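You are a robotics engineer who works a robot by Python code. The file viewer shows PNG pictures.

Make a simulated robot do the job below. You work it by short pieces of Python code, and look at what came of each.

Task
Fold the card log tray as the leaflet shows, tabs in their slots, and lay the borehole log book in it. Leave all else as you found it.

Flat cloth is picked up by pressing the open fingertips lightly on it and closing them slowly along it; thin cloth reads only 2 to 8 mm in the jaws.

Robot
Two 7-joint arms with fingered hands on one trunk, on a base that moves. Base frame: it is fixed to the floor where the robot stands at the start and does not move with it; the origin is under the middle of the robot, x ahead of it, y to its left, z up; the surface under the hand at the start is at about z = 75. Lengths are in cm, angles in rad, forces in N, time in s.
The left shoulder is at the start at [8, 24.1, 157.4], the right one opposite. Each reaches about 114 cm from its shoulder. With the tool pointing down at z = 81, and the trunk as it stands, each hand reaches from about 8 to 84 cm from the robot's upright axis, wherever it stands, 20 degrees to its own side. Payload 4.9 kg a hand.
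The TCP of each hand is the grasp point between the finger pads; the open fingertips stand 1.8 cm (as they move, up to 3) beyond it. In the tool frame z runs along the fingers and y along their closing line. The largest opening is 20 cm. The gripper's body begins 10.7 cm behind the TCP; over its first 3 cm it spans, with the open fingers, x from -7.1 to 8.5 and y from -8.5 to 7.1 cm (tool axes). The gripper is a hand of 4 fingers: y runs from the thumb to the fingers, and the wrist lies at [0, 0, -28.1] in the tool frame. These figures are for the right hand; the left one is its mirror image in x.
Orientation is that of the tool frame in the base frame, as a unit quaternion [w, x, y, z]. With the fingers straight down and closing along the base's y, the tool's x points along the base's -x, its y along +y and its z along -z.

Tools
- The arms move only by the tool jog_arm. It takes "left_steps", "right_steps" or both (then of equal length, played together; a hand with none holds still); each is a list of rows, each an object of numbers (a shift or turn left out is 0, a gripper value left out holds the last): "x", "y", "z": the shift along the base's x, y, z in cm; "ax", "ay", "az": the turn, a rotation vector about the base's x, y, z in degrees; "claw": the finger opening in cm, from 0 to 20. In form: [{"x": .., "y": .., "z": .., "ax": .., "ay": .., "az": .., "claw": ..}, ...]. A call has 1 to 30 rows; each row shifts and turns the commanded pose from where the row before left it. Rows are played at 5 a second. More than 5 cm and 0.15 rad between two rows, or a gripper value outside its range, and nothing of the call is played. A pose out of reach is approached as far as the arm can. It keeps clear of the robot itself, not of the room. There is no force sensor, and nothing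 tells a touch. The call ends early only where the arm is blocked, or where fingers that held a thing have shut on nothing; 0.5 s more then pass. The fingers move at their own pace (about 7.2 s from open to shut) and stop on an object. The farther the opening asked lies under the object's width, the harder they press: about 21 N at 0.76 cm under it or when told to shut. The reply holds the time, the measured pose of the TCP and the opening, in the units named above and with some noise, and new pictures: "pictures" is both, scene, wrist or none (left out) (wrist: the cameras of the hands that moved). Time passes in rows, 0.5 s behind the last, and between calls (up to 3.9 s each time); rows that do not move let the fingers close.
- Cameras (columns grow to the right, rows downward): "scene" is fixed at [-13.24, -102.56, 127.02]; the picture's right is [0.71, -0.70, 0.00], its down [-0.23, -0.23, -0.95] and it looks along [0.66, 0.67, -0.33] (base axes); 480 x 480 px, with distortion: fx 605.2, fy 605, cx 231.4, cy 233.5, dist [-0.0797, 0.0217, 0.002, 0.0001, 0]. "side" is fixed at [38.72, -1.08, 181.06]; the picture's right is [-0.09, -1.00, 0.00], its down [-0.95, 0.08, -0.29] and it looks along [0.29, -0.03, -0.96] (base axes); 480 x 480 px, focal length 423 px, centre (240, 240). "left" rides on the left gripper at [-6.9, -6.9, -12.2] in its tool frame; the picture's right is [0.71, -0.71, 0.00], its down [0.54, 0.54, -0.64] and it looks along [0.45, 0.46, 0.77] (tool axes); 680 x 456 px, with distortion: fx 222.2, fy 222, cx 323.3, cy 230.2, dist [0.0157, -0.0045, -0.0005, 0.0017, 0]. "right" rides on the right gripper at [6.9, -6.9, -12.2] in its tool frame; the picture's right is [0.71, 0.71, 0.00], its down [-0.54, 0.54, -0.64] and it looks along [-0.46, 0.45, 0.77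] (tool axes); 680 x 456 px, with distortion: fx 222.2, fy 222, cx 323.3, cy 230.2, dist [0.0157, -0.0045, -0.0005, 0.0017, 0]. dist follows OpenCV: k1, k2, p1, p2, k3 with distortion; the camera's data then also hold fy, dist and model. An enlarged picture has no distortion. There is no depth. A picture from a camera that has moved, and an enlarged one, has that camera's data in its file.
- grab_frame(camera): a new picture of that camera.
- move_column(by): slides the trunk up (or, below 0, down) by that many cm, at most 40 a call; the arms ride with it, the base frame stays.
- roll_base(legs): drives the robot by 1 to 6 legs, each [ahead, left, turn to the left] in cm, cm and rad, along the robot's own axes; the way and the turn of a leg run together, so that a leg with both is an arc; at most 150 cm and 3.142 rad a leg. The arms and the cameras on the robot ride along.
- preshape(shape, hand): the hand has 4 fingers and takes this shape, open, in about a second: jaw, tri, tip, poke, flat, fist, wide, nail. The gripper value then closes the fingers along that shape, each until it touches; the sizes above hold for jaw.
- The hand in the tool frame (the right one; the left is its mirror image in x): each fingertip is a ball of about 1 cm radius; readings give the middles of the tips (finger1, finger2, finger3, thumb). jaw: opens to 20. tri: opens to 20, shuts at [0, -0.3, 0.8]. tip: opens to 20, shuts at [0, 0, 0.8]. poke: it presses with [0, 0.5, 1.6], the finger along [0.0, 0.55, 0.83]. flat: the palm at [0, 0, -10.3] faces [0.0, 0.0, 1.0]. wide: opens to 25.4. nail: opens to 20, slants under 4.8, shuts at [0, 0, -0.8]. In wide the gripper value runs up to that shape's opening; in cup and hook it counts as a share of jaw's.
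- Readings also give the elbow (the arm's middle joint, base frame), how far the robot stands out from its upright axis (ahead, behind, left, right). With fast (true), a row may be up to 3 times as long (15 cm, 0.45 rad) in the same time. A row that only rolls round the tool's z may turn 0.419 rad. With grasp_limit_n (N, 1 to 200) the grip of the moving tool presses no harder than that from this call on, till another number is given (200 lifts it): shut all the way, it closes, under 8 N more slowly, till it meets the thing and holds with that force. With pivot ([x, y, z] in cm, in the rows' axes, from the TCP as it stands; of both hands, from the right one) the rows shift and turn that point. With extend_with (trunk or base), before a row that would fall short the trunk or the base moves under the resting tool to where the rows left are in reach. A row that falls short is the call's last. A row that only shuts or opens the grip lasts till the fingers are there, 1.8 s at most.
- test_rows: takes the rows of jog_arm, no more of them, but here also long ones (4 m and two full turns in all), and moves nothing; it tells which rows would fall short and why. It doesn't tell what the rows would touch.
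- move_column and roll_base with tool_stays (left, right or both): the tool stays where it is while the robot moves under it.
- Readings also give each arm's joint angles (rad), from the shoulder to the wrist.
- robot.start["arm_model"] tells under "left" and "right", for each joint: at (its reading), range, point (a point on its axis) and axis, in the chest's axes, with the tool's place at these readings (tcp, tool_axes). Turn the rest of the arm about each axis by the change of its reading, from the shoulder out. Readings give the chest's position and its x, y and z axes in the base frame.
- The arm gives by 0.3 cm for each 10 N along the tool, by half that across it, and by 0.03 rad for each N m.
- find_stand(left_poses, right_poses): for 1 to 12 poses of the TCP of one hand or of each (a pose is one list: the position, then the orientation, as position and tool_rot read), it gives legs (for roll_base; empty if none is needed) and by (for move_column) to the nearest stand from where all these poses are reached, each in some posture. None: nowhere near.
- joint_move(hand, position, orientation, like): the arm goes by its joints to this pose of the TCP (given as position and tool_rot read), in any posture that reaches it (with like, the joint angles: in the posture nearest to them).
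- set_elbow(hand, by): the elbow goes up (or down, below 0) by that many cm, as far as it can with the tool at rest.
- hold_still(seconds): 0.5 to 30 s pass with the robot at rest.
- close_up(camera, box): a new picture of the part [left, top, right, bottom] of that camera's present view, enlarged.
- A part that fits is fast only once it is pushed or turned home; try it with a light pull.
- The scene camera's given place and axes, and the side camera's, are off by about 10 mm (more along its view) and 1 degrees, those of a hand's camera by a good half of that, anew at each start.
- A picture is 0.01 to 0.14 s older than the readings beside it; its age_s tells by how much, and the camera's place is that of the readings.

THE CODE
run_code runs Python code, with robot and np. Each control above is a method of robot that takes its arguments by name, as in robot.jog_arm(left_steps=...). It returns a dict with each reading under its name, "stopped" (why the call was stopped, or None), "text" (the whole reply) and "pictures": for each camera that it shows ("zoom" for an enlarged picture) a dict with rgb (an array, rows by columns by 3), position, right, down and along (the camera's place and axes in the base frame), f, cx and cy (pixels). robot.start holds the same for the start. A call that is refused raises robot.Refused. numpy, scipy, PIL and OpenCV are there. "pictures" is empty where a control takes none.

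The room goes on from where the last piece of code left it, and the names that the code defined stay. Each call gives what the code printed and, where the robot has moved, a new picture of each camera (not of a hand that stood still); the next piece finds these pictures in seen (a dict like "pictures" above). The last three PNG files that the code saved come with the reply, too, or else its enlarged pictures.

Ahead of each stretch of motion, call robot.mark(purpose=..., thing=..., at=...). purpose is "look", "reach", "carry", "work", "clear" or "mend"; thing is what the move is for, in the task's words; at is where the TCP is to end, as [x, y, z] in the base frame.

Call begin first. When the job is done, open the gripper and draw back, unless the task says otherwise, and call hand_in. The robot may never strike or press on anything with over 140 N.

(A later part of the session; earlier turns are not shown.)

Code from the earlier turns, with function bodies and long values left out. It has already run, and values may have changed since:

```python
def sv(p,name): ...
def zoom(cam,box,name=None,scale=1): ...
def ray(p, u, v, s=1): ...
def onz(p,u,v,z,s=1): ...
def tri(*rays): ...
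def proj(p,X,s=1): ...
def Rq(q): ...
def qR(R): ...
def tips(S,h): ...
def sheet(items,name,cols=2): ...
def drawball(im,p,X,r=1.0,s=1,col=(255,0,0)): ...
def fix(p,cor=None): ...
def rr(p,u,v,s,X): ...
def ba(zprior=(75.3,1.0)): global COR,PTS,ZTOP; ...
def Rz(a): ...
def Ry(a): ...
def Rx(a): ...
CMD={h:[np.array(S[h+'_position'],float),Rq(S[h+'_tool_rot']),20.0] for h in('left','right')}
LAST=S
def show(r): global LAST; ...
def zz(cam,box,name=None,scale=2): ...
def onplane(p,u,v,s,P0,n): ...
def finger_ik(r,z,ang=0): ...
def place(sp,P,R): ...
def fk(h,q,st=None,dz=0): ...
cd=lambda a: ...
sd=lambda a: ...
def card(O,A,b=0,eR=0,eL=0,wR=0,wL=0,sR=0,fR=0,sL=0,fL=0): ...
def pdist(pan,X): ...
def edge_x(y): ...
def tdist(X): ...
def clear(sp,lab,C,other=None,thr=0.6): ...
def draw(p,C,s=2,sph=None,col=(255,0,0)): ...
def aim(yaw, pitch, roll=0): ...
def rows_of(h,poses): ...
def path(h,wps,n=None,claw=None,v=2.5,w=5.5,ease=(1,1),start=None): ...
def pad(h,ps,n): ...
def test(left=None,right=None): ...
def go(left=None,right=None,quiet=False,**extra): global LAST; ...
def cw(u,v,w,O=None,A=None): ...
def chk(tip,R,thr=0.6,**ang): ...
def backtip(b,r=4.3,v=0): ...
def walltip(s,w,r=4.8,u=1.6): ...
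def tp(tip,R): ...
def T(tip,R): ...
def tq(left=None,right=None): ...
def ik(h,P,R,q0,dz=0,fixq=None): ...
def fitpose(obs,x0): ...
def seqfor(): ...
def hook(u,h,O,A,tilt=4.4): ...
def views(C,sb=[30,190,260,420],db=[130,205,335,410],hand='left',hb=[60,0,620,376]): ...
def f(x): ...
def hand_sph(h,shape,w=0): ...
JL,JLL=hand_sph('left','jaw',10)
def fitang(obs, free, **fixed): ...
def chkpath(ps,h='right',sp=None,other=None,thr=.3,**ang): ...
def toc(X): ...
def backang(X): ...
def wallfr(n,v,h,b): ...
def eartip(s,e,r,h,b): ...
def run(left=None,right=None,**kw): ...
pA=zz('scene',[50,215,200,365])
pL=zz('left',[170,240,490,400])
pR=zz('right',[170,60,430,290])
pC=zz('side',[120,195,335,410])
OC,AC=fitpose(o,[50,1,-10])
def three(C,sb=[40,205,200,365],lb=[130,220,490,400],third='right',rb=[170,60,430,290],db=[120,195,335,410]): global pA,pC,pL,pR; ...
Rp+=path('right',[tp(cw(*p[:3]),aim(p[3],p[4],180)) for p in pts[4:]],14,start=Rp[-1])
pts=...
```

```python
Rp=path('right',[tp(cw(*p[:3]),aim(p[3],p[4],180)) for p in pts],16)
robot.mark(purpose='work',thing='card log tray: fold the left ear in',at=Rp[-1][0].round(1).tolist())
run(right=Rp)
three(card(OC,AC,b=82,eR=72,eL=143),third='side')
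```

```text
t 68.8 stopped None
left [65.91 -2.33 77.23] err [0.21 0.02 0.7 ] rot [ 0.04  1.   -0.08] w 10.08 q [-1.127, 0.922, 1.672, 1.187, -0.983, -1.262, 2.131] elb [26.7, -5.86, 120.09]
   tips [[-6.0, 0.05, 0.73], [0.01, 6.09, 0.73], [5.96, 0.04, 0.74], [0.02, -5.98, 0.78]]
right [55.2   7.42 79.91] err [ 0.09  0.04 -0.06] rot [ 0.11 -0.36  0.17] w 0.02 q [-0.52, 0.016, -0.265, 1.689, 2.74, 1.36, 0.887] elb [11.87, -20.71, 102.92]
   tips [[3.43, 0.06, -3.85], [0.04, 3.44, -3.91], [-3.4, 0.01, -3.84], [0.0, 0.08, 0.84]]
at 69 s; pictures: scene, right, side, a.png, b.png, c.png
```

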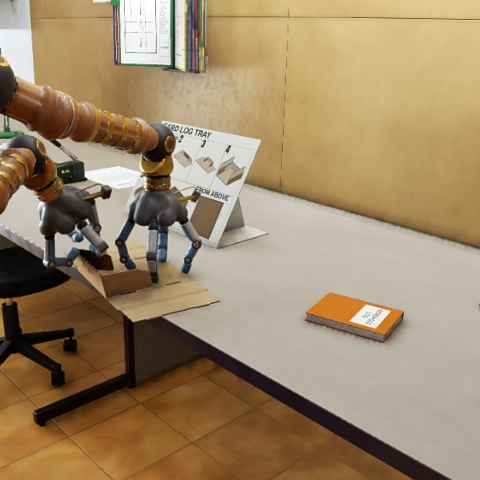

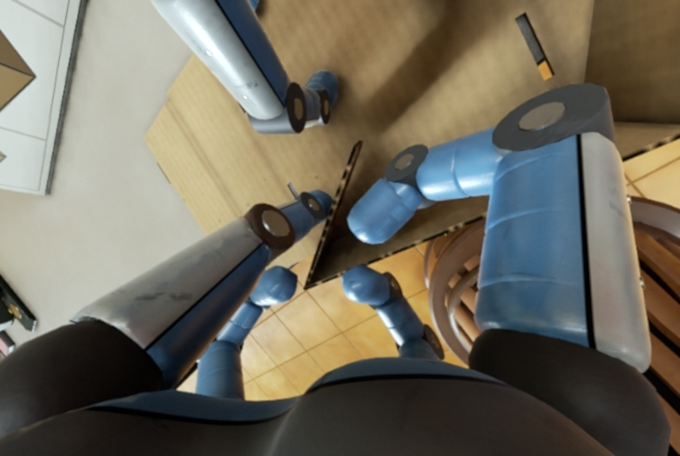

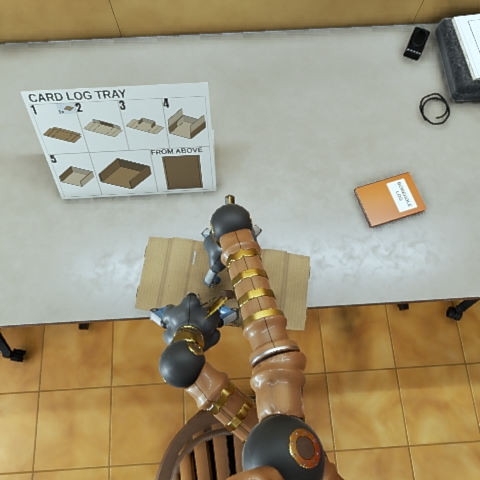

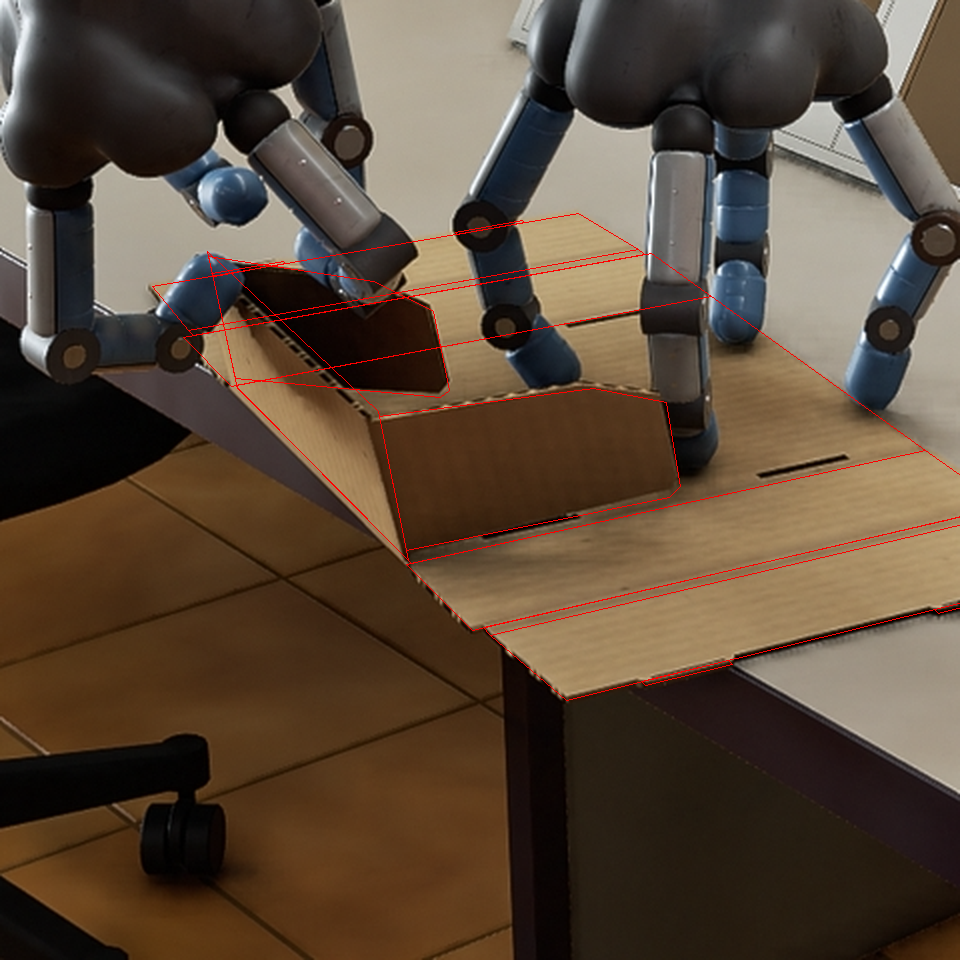

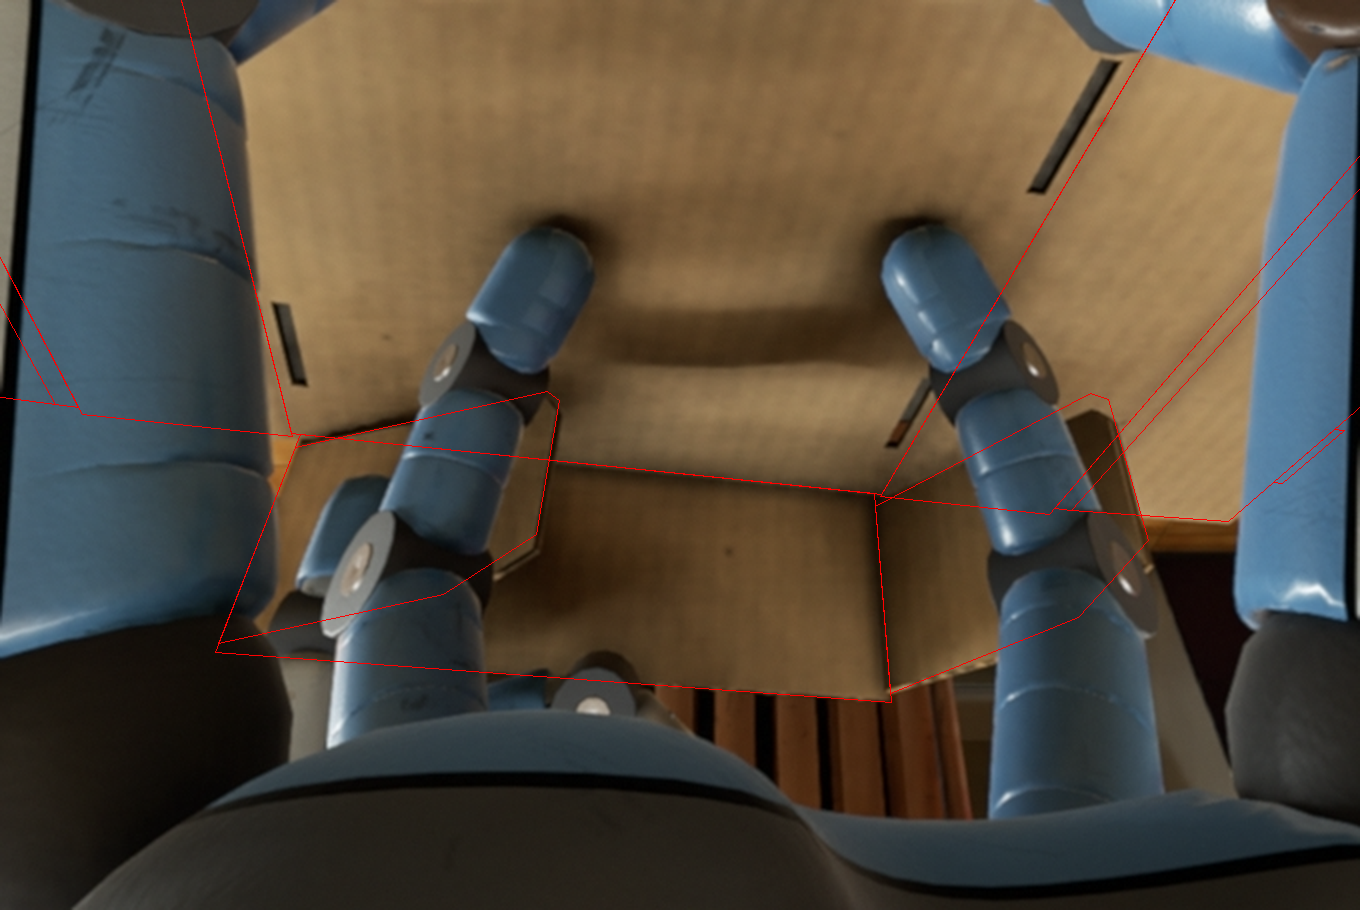

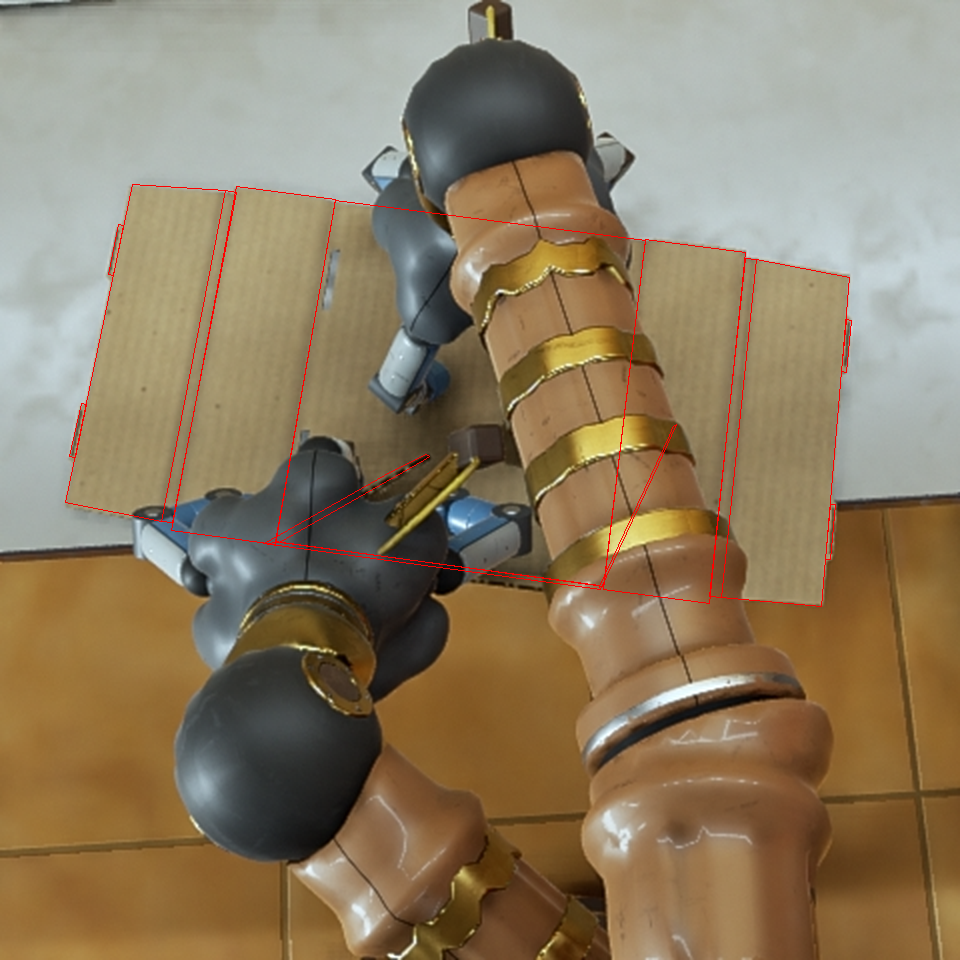

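```python
pts=[(3.5,8,4.3,-4,59),(3.6,10.3,4.3,-3,56),(3.0,11.6,4.3,-2,53),(1.0,11.2,4.3,-1,50),(-0.25,10.5,4.25,0,49)]
Rp=path('right',[tp(cw(*p[:3]),aim(p[3],p[4],180)) for p in pts],11)
chkpath(Rp[5:],b=80,eL=73,eR=72)
c=np.array([69.8,-2.2,0]); t0=cw(-0.25,10.15,4.25)
rot=lambda X,a:c+Rz(a)@(X-c)
R2=path('right',[tp(rot(t0,a),aim(a*.3,49,180)) for a in(0,4,8,12.7)],9,start=Rp[-1])
L0=(CMD['left'][0].copy(),CMD['left'][1].copy(),None); Lu=(L0[0]+[0,0,.35],L0[1],None)
Lp=[L0]*9+[Lu]*11+[L0]
print(rot(OC,12.7))
robot.mark(purpose='mend',thing='card log tray: turn it square again',at=R2[-1][0].round(1).tolist())
run(left=Lp,right=Rp+R2)
three(card(rot(OC,12.7),AC+12.7,b=80,eR=72,eL=73),third='side')
```

```text
0 ['earL/f3.2:-0.32', 'earL/tip3:-0.11']
1 ['earL/f3.2:0.18']
2 ['back/f0.2:0.21']
3 ['back/f0.2:-0.10', 'earL/f3.2:0.28']
4 ['back/f0.2:-0.10', 'earL/f3.2:0.12', 'earL/tip3:0.29']
5 ['back/f0.2:-0.05', 'back/f3.2:0.15', 'earL/f3.2:0.03', 'earL/tip3:0.20']
[50.5  -1.62 75.  ]
t 73.4 stopped None
left [65.82 -2.51 77.21] err [ 0.12 -0.16  0.68] rot [-0.14  0.81  0.18] w 10.03 q [-1.129, 0.922, 1.674, 1.189, -0.976, -1.258, 2.136] elb [26.91, -6.0, 120.09]
   tips [[-6.0, 0.05, 0.73], [0.04, 5.85, 0.8], [6.07, 0.08, 0.85], [0.02, -5.98, 0.78]]
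right [49.64  8.53 79.73] err [-0.05  0.04 -0.09] rot [0.39 0.12 0.23] w 0.02 q [-0.576, -0.155, -0.307, 1.782, 2.552, 1.15, 0.909] elb [4.7, -24.83, 102.38]
   tips [[3.43, 0.06, -3.85], [-0.15, 3.41, -3.91], [-3.4, 0.01, -3.84], [-0.04, -0.05, 0.78]]
at 73 s; pictures: scene, right, side, a.png, b.png, c.png
```

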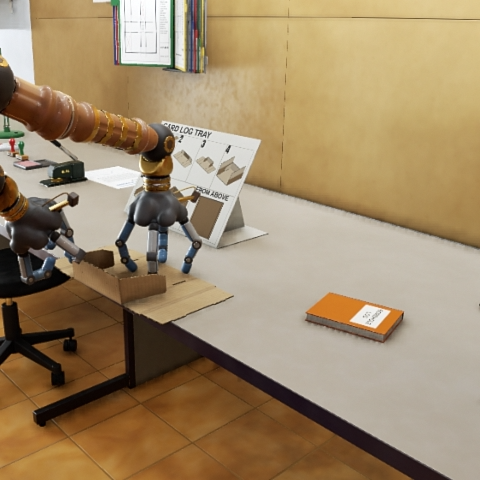

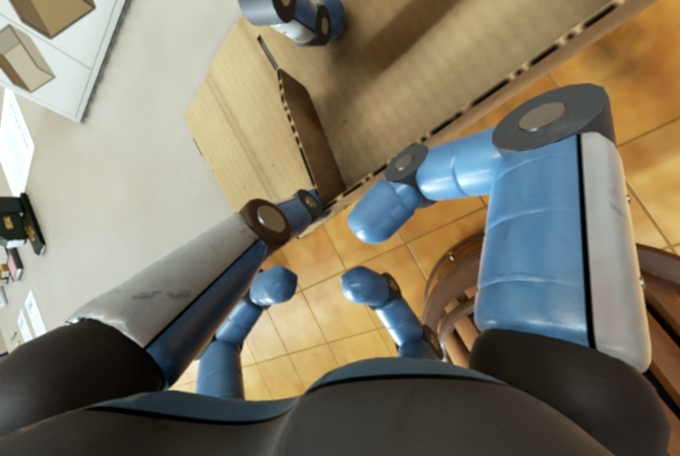

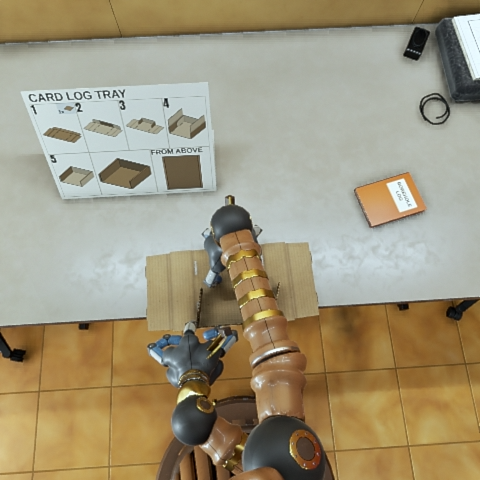

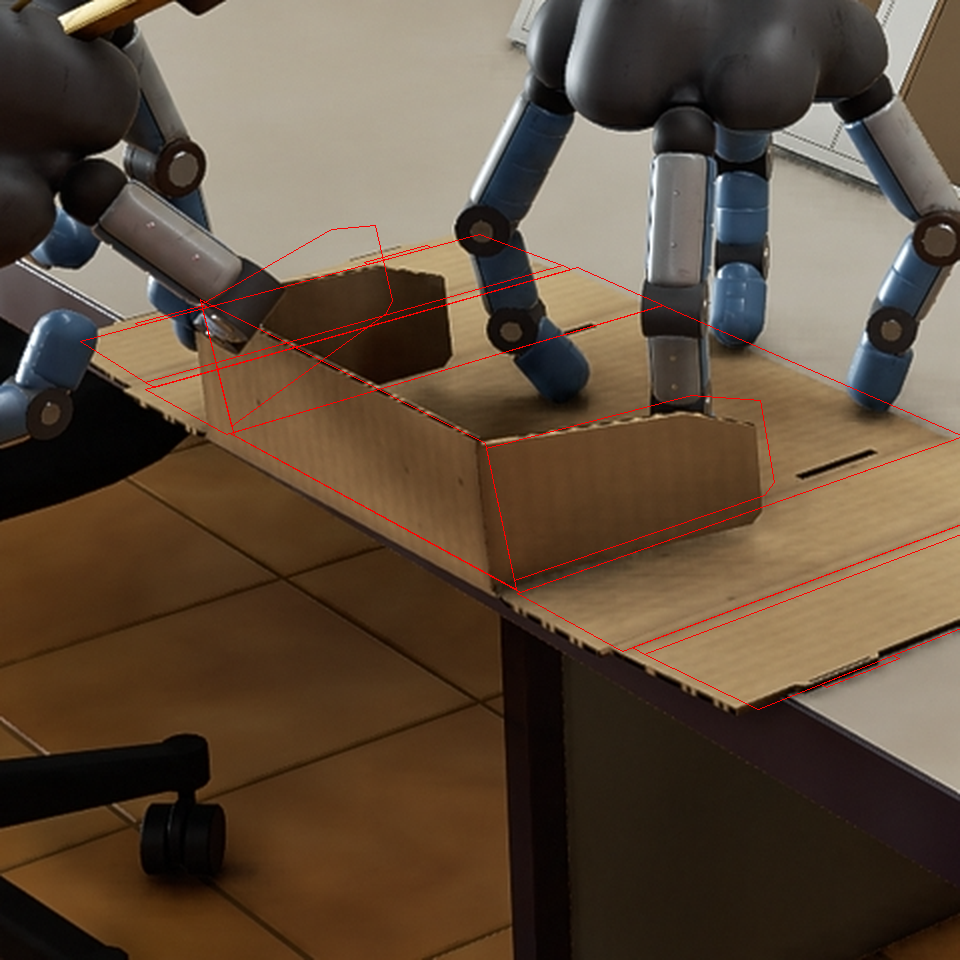

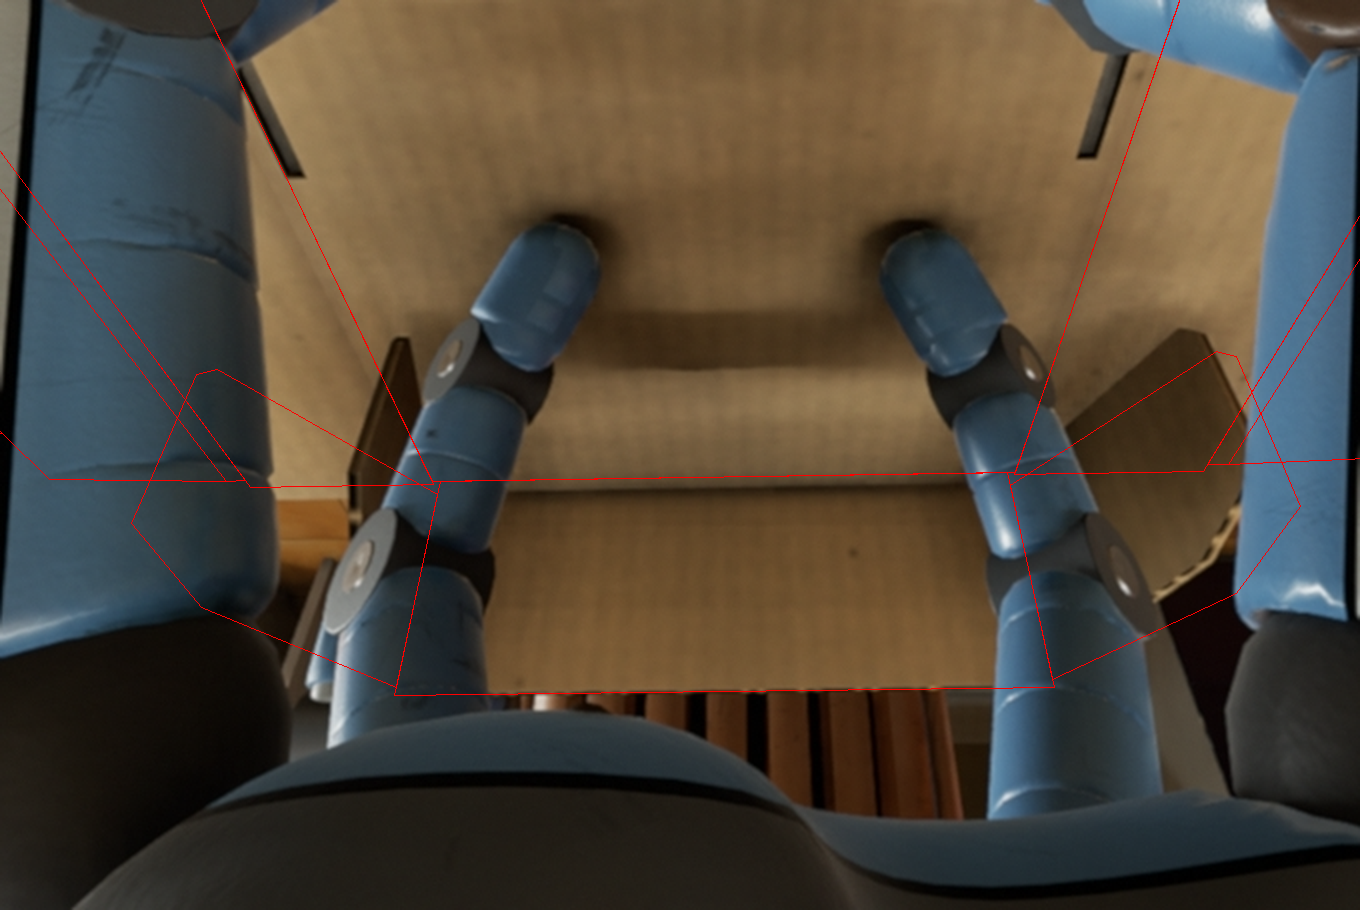

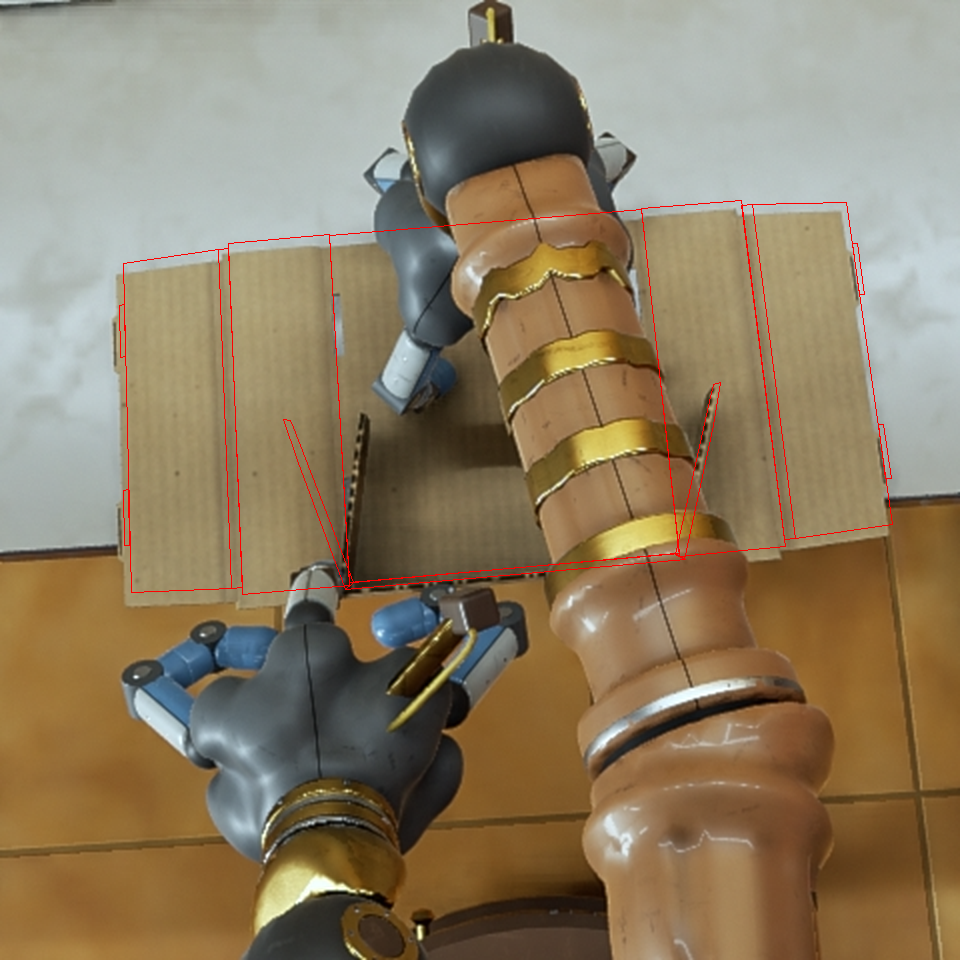

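```python
D=pC
OC,AC=fitpose([(D,116,275,2,19.74,21.35),(D,125,606,2,.7,21.35),(D,841,212,2,19.74,-21.35),(D,887,534,2,.7,-21.35),(pA,736,708,2,.7,-21.35),(pA,797,477,2,13.82,-8.66),(pA,875,451,2,17.45,-8.66)],[50,-1,0])
HOLD=place(JL,np.array(LAST['left_position']),Rq(LAST['left_tool_rot']))
print('overhang L/R',edge_x(cw(0,14,0)[1])-cw(0,14,0)[0],edge_x(cw(0,-14,0)[1])-cw(0,-14,0)[0])
for s,n,u in((1,'L',1.7),(-1,'R',1.4)):
  for yaw in (0,-s*8):
    for w in(-6,0,30,60,92): print(n,yaw,w,chk(walltip(s,w,4.8,u),aim(yaw,4,180),thr=.5,b=82,eR=90,eL=90,**{'w'+n:max(w,0)}))
for yaw in(0,-5,-8):
    w=[tp(cw(-2.2,12,3.4),aim(0,38,180)),tp(cw(-2.6,13.8,0),aim(yaw/2,18,180)),tp(cw(-1,14,-1.8),aim(yaw,6,180))]+[tp(walltip(1,a,4.8,1.7),aim(yaw,4,180)) for a in(-8,30,60,92,45)]+[tp(cw(-3,10,0),aim(0,4,180)),tp(cw(-2,-14,-1.8),aim(8,4,180))]+[tp(walltip(-1,a,4.8,1.4),aim(8,4,180)) for a in(-8,30,60,92,45)]
    print(yaw,tq(right=w)['text'].split('\n')[0])
```

```text
fit [49.84 -1.26  0.17] rms 0.027320653607387755
overhang L/R 3.9004253887514224 3.076345340457223
L 0 -6 ['wallL/f3.1:0.04', 'wallL/f3.2:-0.81', 'stripL/f3.2:0.18']
L 0 0 ['wallL/f3.1:0.25', 'wallL/f3.2:-1.07', 'wallL/tip3:0.10', 'stripL/f3.2:-0.13', 'flapL/f3.2:0.48']
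L 0 30 ['wallL/f3.1:0.11', 'wallL/f3.2:-0.94', 'wallL/tip3:0.08', 'stripL/f3.1:0.49', 'stripL/f3.2:-0.53', 'flapL/f3.2:0.01']
L 0 60 ['back/f0.2:0.31', 'wallL/f3.1:0.14', 'wallL/f3.2:-0.67', 'wallL/tip3:0.05', 'stripL/f3.1:0.38', 'stripL/f3.2:-0.51', 'flapL/f3.1:0.38', 'flapL/f3.2:-0.24']
L 0 92 ['back/f0.2:0.14', 'back/f3.1:0.45', 'back/f3.2:0.01', 'earL/f3.2:-0.04', 'earL/tip3:0.08', 'wallL/f3.2:-0.10', 'wallL/tip3:-0.00', 'stripL/f3.2:-0.07', 'flapL/f3.2:0.17']
L -8 -6 ['wallL/f3.1:0.01', 'wallL/f3.2:-0.83', 'stripL/f3.2:-0.04', 'flapL/f3.2:0.47']
L -8 0 ['wallL/f3.1:0.22', 'wallL/f3.2:-1.07', 'wallL/tip3:0.10', 'stripL/f3.2:-0.33', 'flapL/f3.2:0.28']
L -8 30 ['wallL/f3.1:0.04', 'wallL/f3.2:-0.87', 'wallL/tip3:0.09', 'stripL/f3.1:0.39', 'stripL/f3.2:-0.62', 'flapL/f3.1:0.43', 'flapL/f3.2:-0.19']
L -8 60 ['wallL/f3.1:0.28', 'wallL/f3.2:-0.46', 'wallL/tip3:0.06', 'stripL/f3.1:0.43', 'stripL/f3.2:-0.38', 'flapL/f3.1:0.43', 'flapL/f3.2:-0.18']
L -8 92 ['back/f3.2:0.30', 'earL/f3.2:0.12', 'earL/tip3:0.09', 'wallL/f3.2:0.06', 'wallL/tip3:0.00', 'stripL/f3.2:0.13', 'flapL/f3.2:0.34']
R 0 -6 ['wallR/f3.1:0.33', 'wallR/f3.2:-0.57', 'stripR/f3.2:0.25']
R 0 0 ['wallR/f3.2:-1.06', 'wallR/tip3:0.10', 'stripR/f3.2:-0.04']
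R 0 30 ['wallR/f3.1:0.39', 'wallR/f3.2:-0.94', 'wallR/tip3:0.08', 'stripR/f3.2:-0.40', 'flapR/f3.2:0.13']
R 0 60 ['wallR/f3.1:0.40', 'wallR/f3.2:-0.60', 'wallR/tip3:0.05', 'stripR/f3.2:-0.39', 'flapR/f3.2:-0.03']
R 0 92 ['back/f2.2:0.40', 'back/f3.2:0.00', 'earR/f3.2:-0.04', 'earR/tip3:0.08', 'wallR/f3.2:-0.10', 'wallR/tip3:-0.00', 'stripR/f3.2:0.00', 'flapR/f3.2:0.23']
R 8 -6 ['wallR/f3.1:0.30', 'wallR/f3.2:-0.57', 'stripR/f3.2:0.08']
R 8 0 ['wallR/f3.1:0.48', 'wallR/f3.2:-1.06', 'wallR/tip3:0.10', 'stripR/f3.2:-0.23', 'flapR/f3.2:0.35']
R 8 30 ['wallR/f3.1:0.32', 'wallR/f3.2:-0.84', 'wallR/tip3:0.09', 'stripR/f3.2:-0.48', 'flapR/f3.2:-0.00']
R 8 60 ['wallR/f3.2:-0.42', 'wallR/tip3:0.05', 'stripR/f3.2:-0.28', 'flapR/f3.2:0.00']
R 8 92 ['back/f3.2:0.26', 'earR/f3.2:0.12', 'earR/tip3:0.09', 'wallR/f3.2:0.05', 'wallR/tip3:0.00', 'stripR/f3.2:0.19', 'flapR/f3.2:0.39']
0 every row is in reach
-5 every row is in reach
-8 every row is in reach
at 73 s; pictures: scene, side
```

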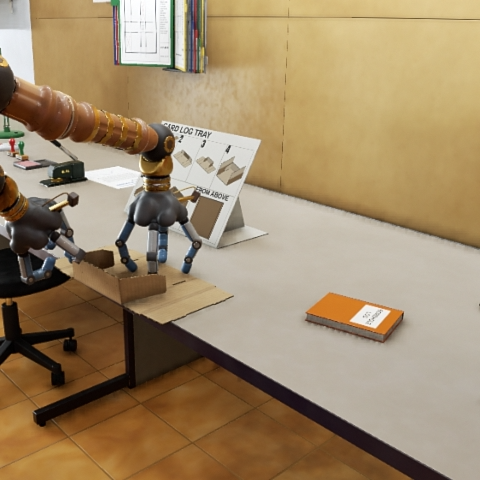

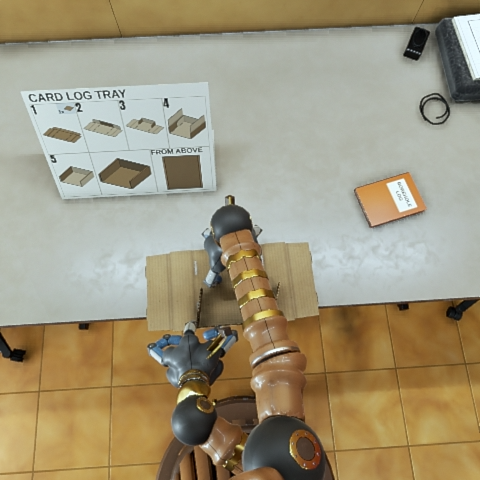

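```python
RL=aim(-3,4,125); RR=aim(8,4,225)
for s,n,u,R in((1,'L',1.6,RL),(-1,'R',1.4,RR)):
    for w in(-9,0,30,60,92): print(n,w,chk(walltip(s,w,4.5,u),R,thr=.4,b=82,eR=90,eL=90,**{'w'+n:max(w,0)}))
w1=[tp(cw(-1.6,11.6,3.9),aim(2,43,175)),tp(cw(-2.6,13.4,1),aim(0,22,148)),tp(cw(-1.6,13.8,-1.9),aim(-2,9,131)),tp(cw(1.5,13.8,-2.1),RL)]
w2=[tp(walltip(1,a,4.5,1.6),RL) for a in(0,25,50,70,92)]
w3=[tp(walltip(1,40,4.5,1.6),RL),tp(cw(-3,10,0),aim(0,4,140)),tp(cw(-2,-14,-1.8),RR)]+[tp(walltip(-1,a,4.5,1.4),RR) for a in(-8,30,60,92,45)]
print(tq(right=w1+w2+w3)['text'].split('\n')[0])
A_=path('right',w1,16,w=6); chkpath(A_,b=82,eR=72,eL=73)
B_=path('right',w2,11,start=A_[-1])
robot.mark(purpose='work',thing='card log tray: fold the left side wall up',at=B_[-1][0].round(1).tolist())
run(right=A_+B_)
three(card(OC,AC,b=80,eR=72,eL=90,wL=92),sb=[40,185,220,365],third='side')
```

```text
L -9 ['wallL/f3.1:0.15', 'wallL/f3.2:-0.25', 'stripL/f3.2:0.08', 'flapL/f3.2:0.39']
L 0 ['wallL/f3.1:0.07', 'wallL/f3.2:-0.72', 'wallL/tip3:0.05', 'stripL/f3.2:-0.38', 'flapL/f3.2:-0.02']
L 30 ['wallL/f3.2:-0.26', 'wallL/tip3:0.01', 'stripL/f3.2:-0.12', 'flapL/f3.2:0.14']
L 60 ['wallL/f3.2:0.10', 'wallL/tip3:-0.04', 'stripL/f3.2:0.35']
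L 92 ['earL/f3.2:0.37', 'earL/tip3:0.01', 'wallL/f3.2:0.29', 'wallL/tip3:-0.08']
R -9 ['wallR/f3.1:0.14', 'wallR/f3.2:-0.33', 'stripR/f3.2:0.05', 'flapR/f3.2:0.35']
R 0 ['wallR/f3.1:0.18', 'wallR/f3.2:-0.83', 'wallR/tip3:0.07', 'stripR/f3.2:-0.40', 'flapR/f3.2:0.02']
R 30 ['wallR/f3.2:-0.34', 'wallR/tip3:0.03', 'stripR/f3.2:-0.18', 'flapR/f3.2:0.09']
R 60 ['wallR/f3.2:0.09', 'wallR/tip3:-0.02', 'stripR/f3.2:0.31']
R 92 ['earR/f3.2:0.39', 'earR/tip3:0.03', 'wallR/f3.2:0.31', 'wallR/tip3:-0.06']
right hand would fall short: row 12, 13, 14, 15, 17 (row 12: joint 7 at its end (1 is at the shoulder); short by 2.2 cm and 0.122 rad; another posture of the arm reaches the last pose; with extend_with the robot looks for a place from which the rows are in reach)
0 ['back/f3.2:-0.13', 'back/tip3:0.03', 'earL/f3.2:-0.27', 'earL/tip3:-0.18']
15 ['wallL/f3.2:0.16']
t 79.3 stopped None
left [65.8  -2.37 77.3 ] err [ 0.1  -0.02  0.77] rot [ 0.16  0.68 -0.18] w 10.0 q [-1.129, 0.922, 1.67, 1.187, -0.979, -1.26, 2.131] elb [26.96, -6.31, 120.13]
   tips [[-6.0, 0.05, 0.73], [-0.02, 6.02, 0.79], [5.9, 0.03, 0.85], [0.02, -5.98, 0.78]]
right [50.71  8.97 79.81] err [ 0.1  -0.02  0.1 ] rot [ 0.01 -0.07  0.5 ] w 0.02 q [-0.674, -0.066, -0.447, 1.208, 1.438, 1.189, 1.04] elb [7.62, -22.12, 102.75]
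   tips [[3.43, 0.06, -3.85], [-0.15, 3.41, -3.91], [-3.4, 0.01, -3.84], [-0.01, -0.19, 0.91]]
at 79 s; pictures: scene, right, side, a.png, b.png, c.png
```

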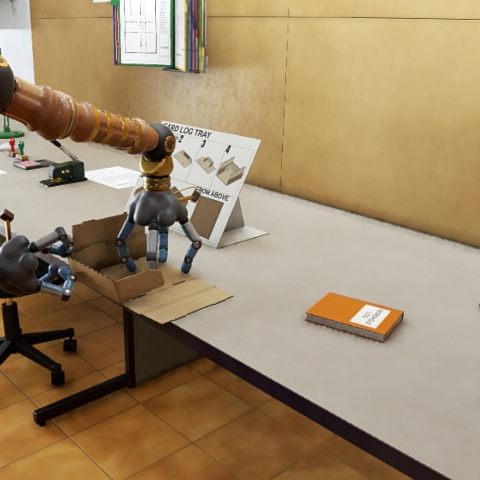

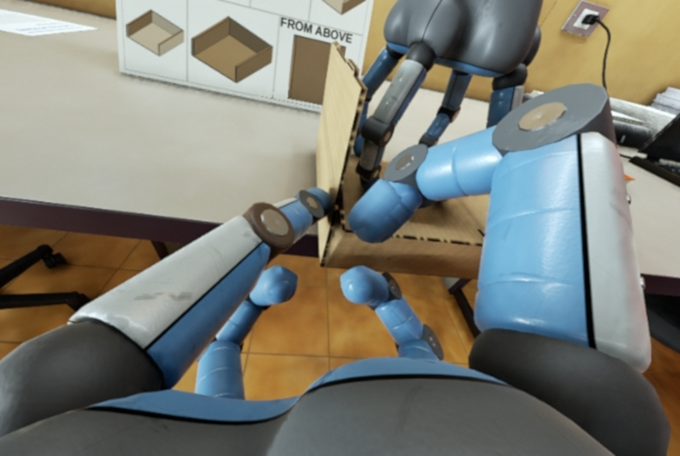

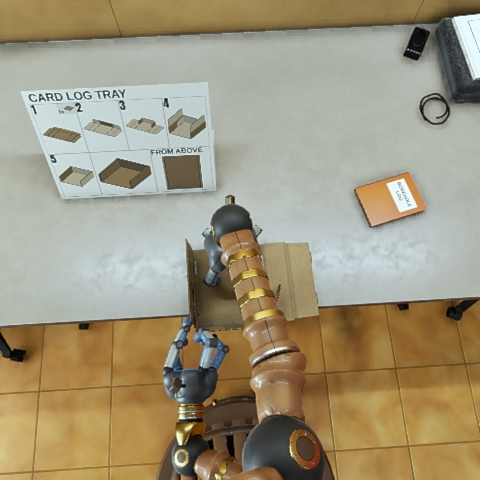

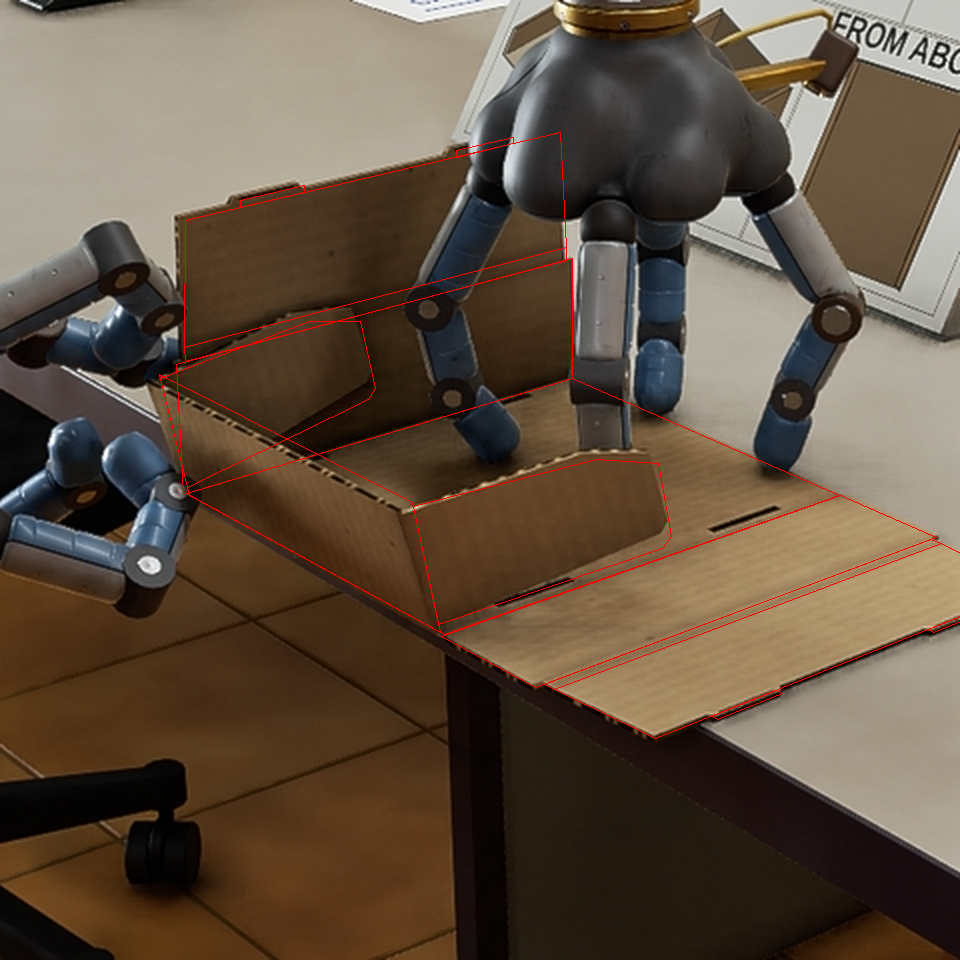

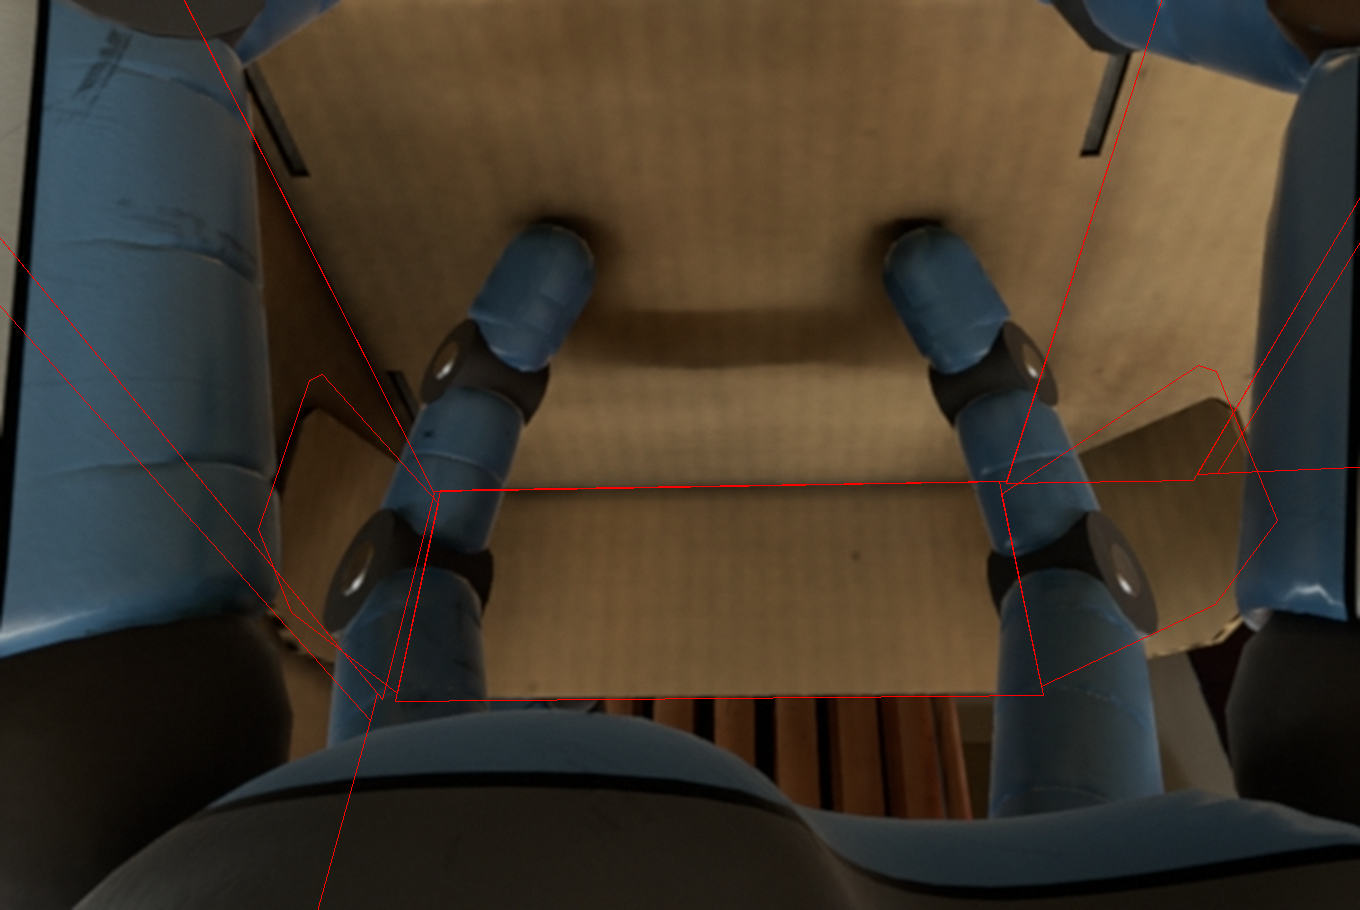

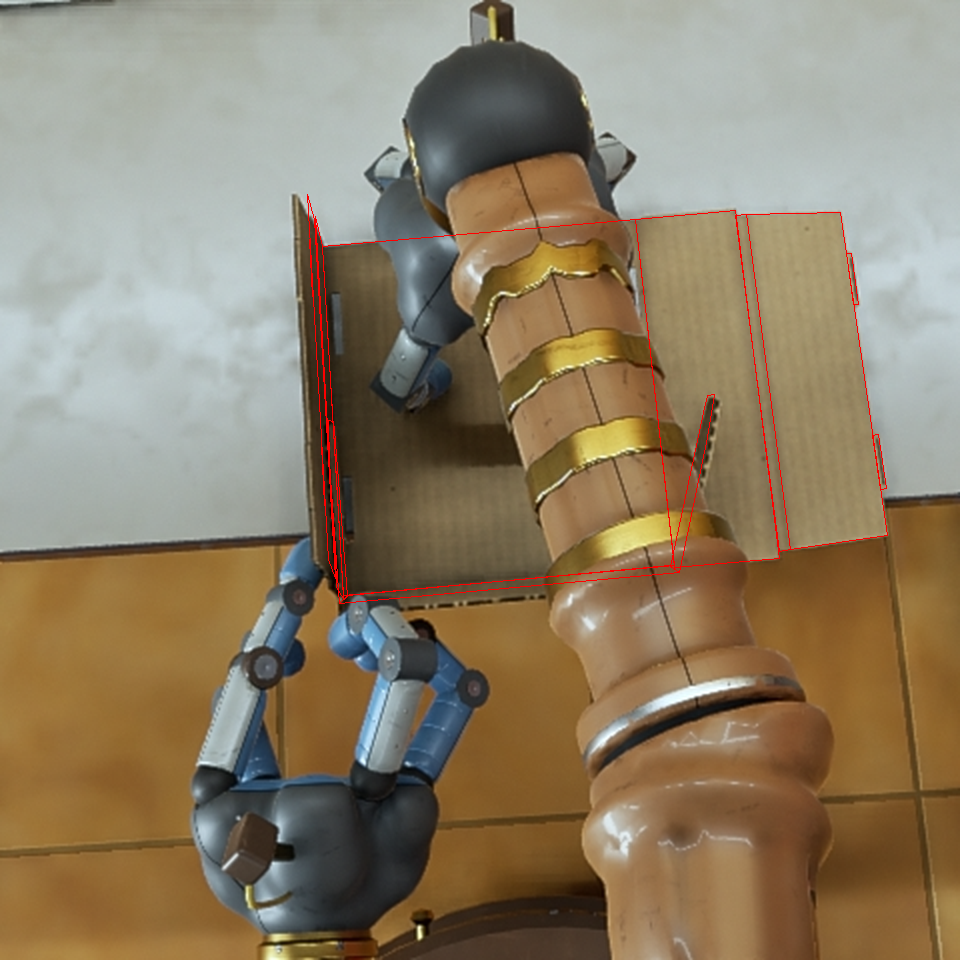

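```python
RR=aim(8,5,208)
w3=[tp(walltip(1,a,4.5,1.6),RL) for a in(70,50)]+[tp(walltip(1,36,4.5,.3),RL),tp(cw(-2.6,12,.6),aim(-2,4,130)),tp(cw(-3.0,-9,-1.6),aim(6,5,195)),tp(cw(-1.5,-13.4,-2.4),aim(8,5,205)),tp(cw(1.2,-13.8,-2.4),RR)]
A_=path('right',w3[:3],7,ease=(1,0)); A_+=path('right',w3[3:],19,start=A_[-1],ease=(0,1)); chkpath(A_[6:],b=76,eR=72,eL=73,wL=45)
B_=path('right',[tp(walltip(-1,a,4.5,u),RR) for a,u in((0,1.2),(25,1.2),(50,1.4),(70,1.6),(93,1.6))],11,start=A_[-1])
for a in(60,93): print(chk(walltip(-1,a,4.5,1.6),RR,thr=.4,b=76,eR=90,wR=a))
robot.mark(purpose='work',thing='card log tray: fold the right side wall up',at=B_[-1][0].round(1).tolist())
run(right=A_,quiet=True); run(right=B_)
three(card(OC,AC,b=76,eR=90,eL=73,wL=45,wR=90),sb=[40,185,220,365],third='side')
```

```text
19 ['wallR/f3.2:0.15']
['back/f2.2:0.17', 'wallR/f3.2:-0.06', 'wallR/tip3:0.01', 'stripR/f3.2:0.02', 'flapR/f3.2:0.25']
['earR/f3.2:0.22', 'earR/tip3:-0.03', 'wallR/f3.2:0.23', 'wallR/tip3:-0.04']
t 87.6 stopped None
left [65.93 -2.17 77.17] err [0.23 0.18 0.64] rot [-0.14  0.81  0.18] w 10.03 q [-1.126, 0.922, 1.674, 1.189, -0.977, -1.262, 2.133] elb [26.94, -6.13, 120.0]
   tips [[-6.0, 0.05, 0.73], [0.02, 6.02, 0.79], [6.05, 0.03, 0.84], [0.02, -5.98, 0.78]]
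right [ 50.84 -11.76  79.65] err [ 0.17 -0.25 -0.08] rot [-0.02 -0.09 -0.15] w 0.02 q [-0.906, -0.487, 0.143, 1.539, 1.121, 0.714, 2.77] elb [-2.01, -38.33, 105.88]
   tips [[3.43, 0.06, -3.85], [-0.15, 3.41, -3.91], [-3.4, 0.01, -3.84], [-0.04, -0.35, 0.82]]
at 88 s; pictures: scene, right, side, a.png, b.png, c.png
```

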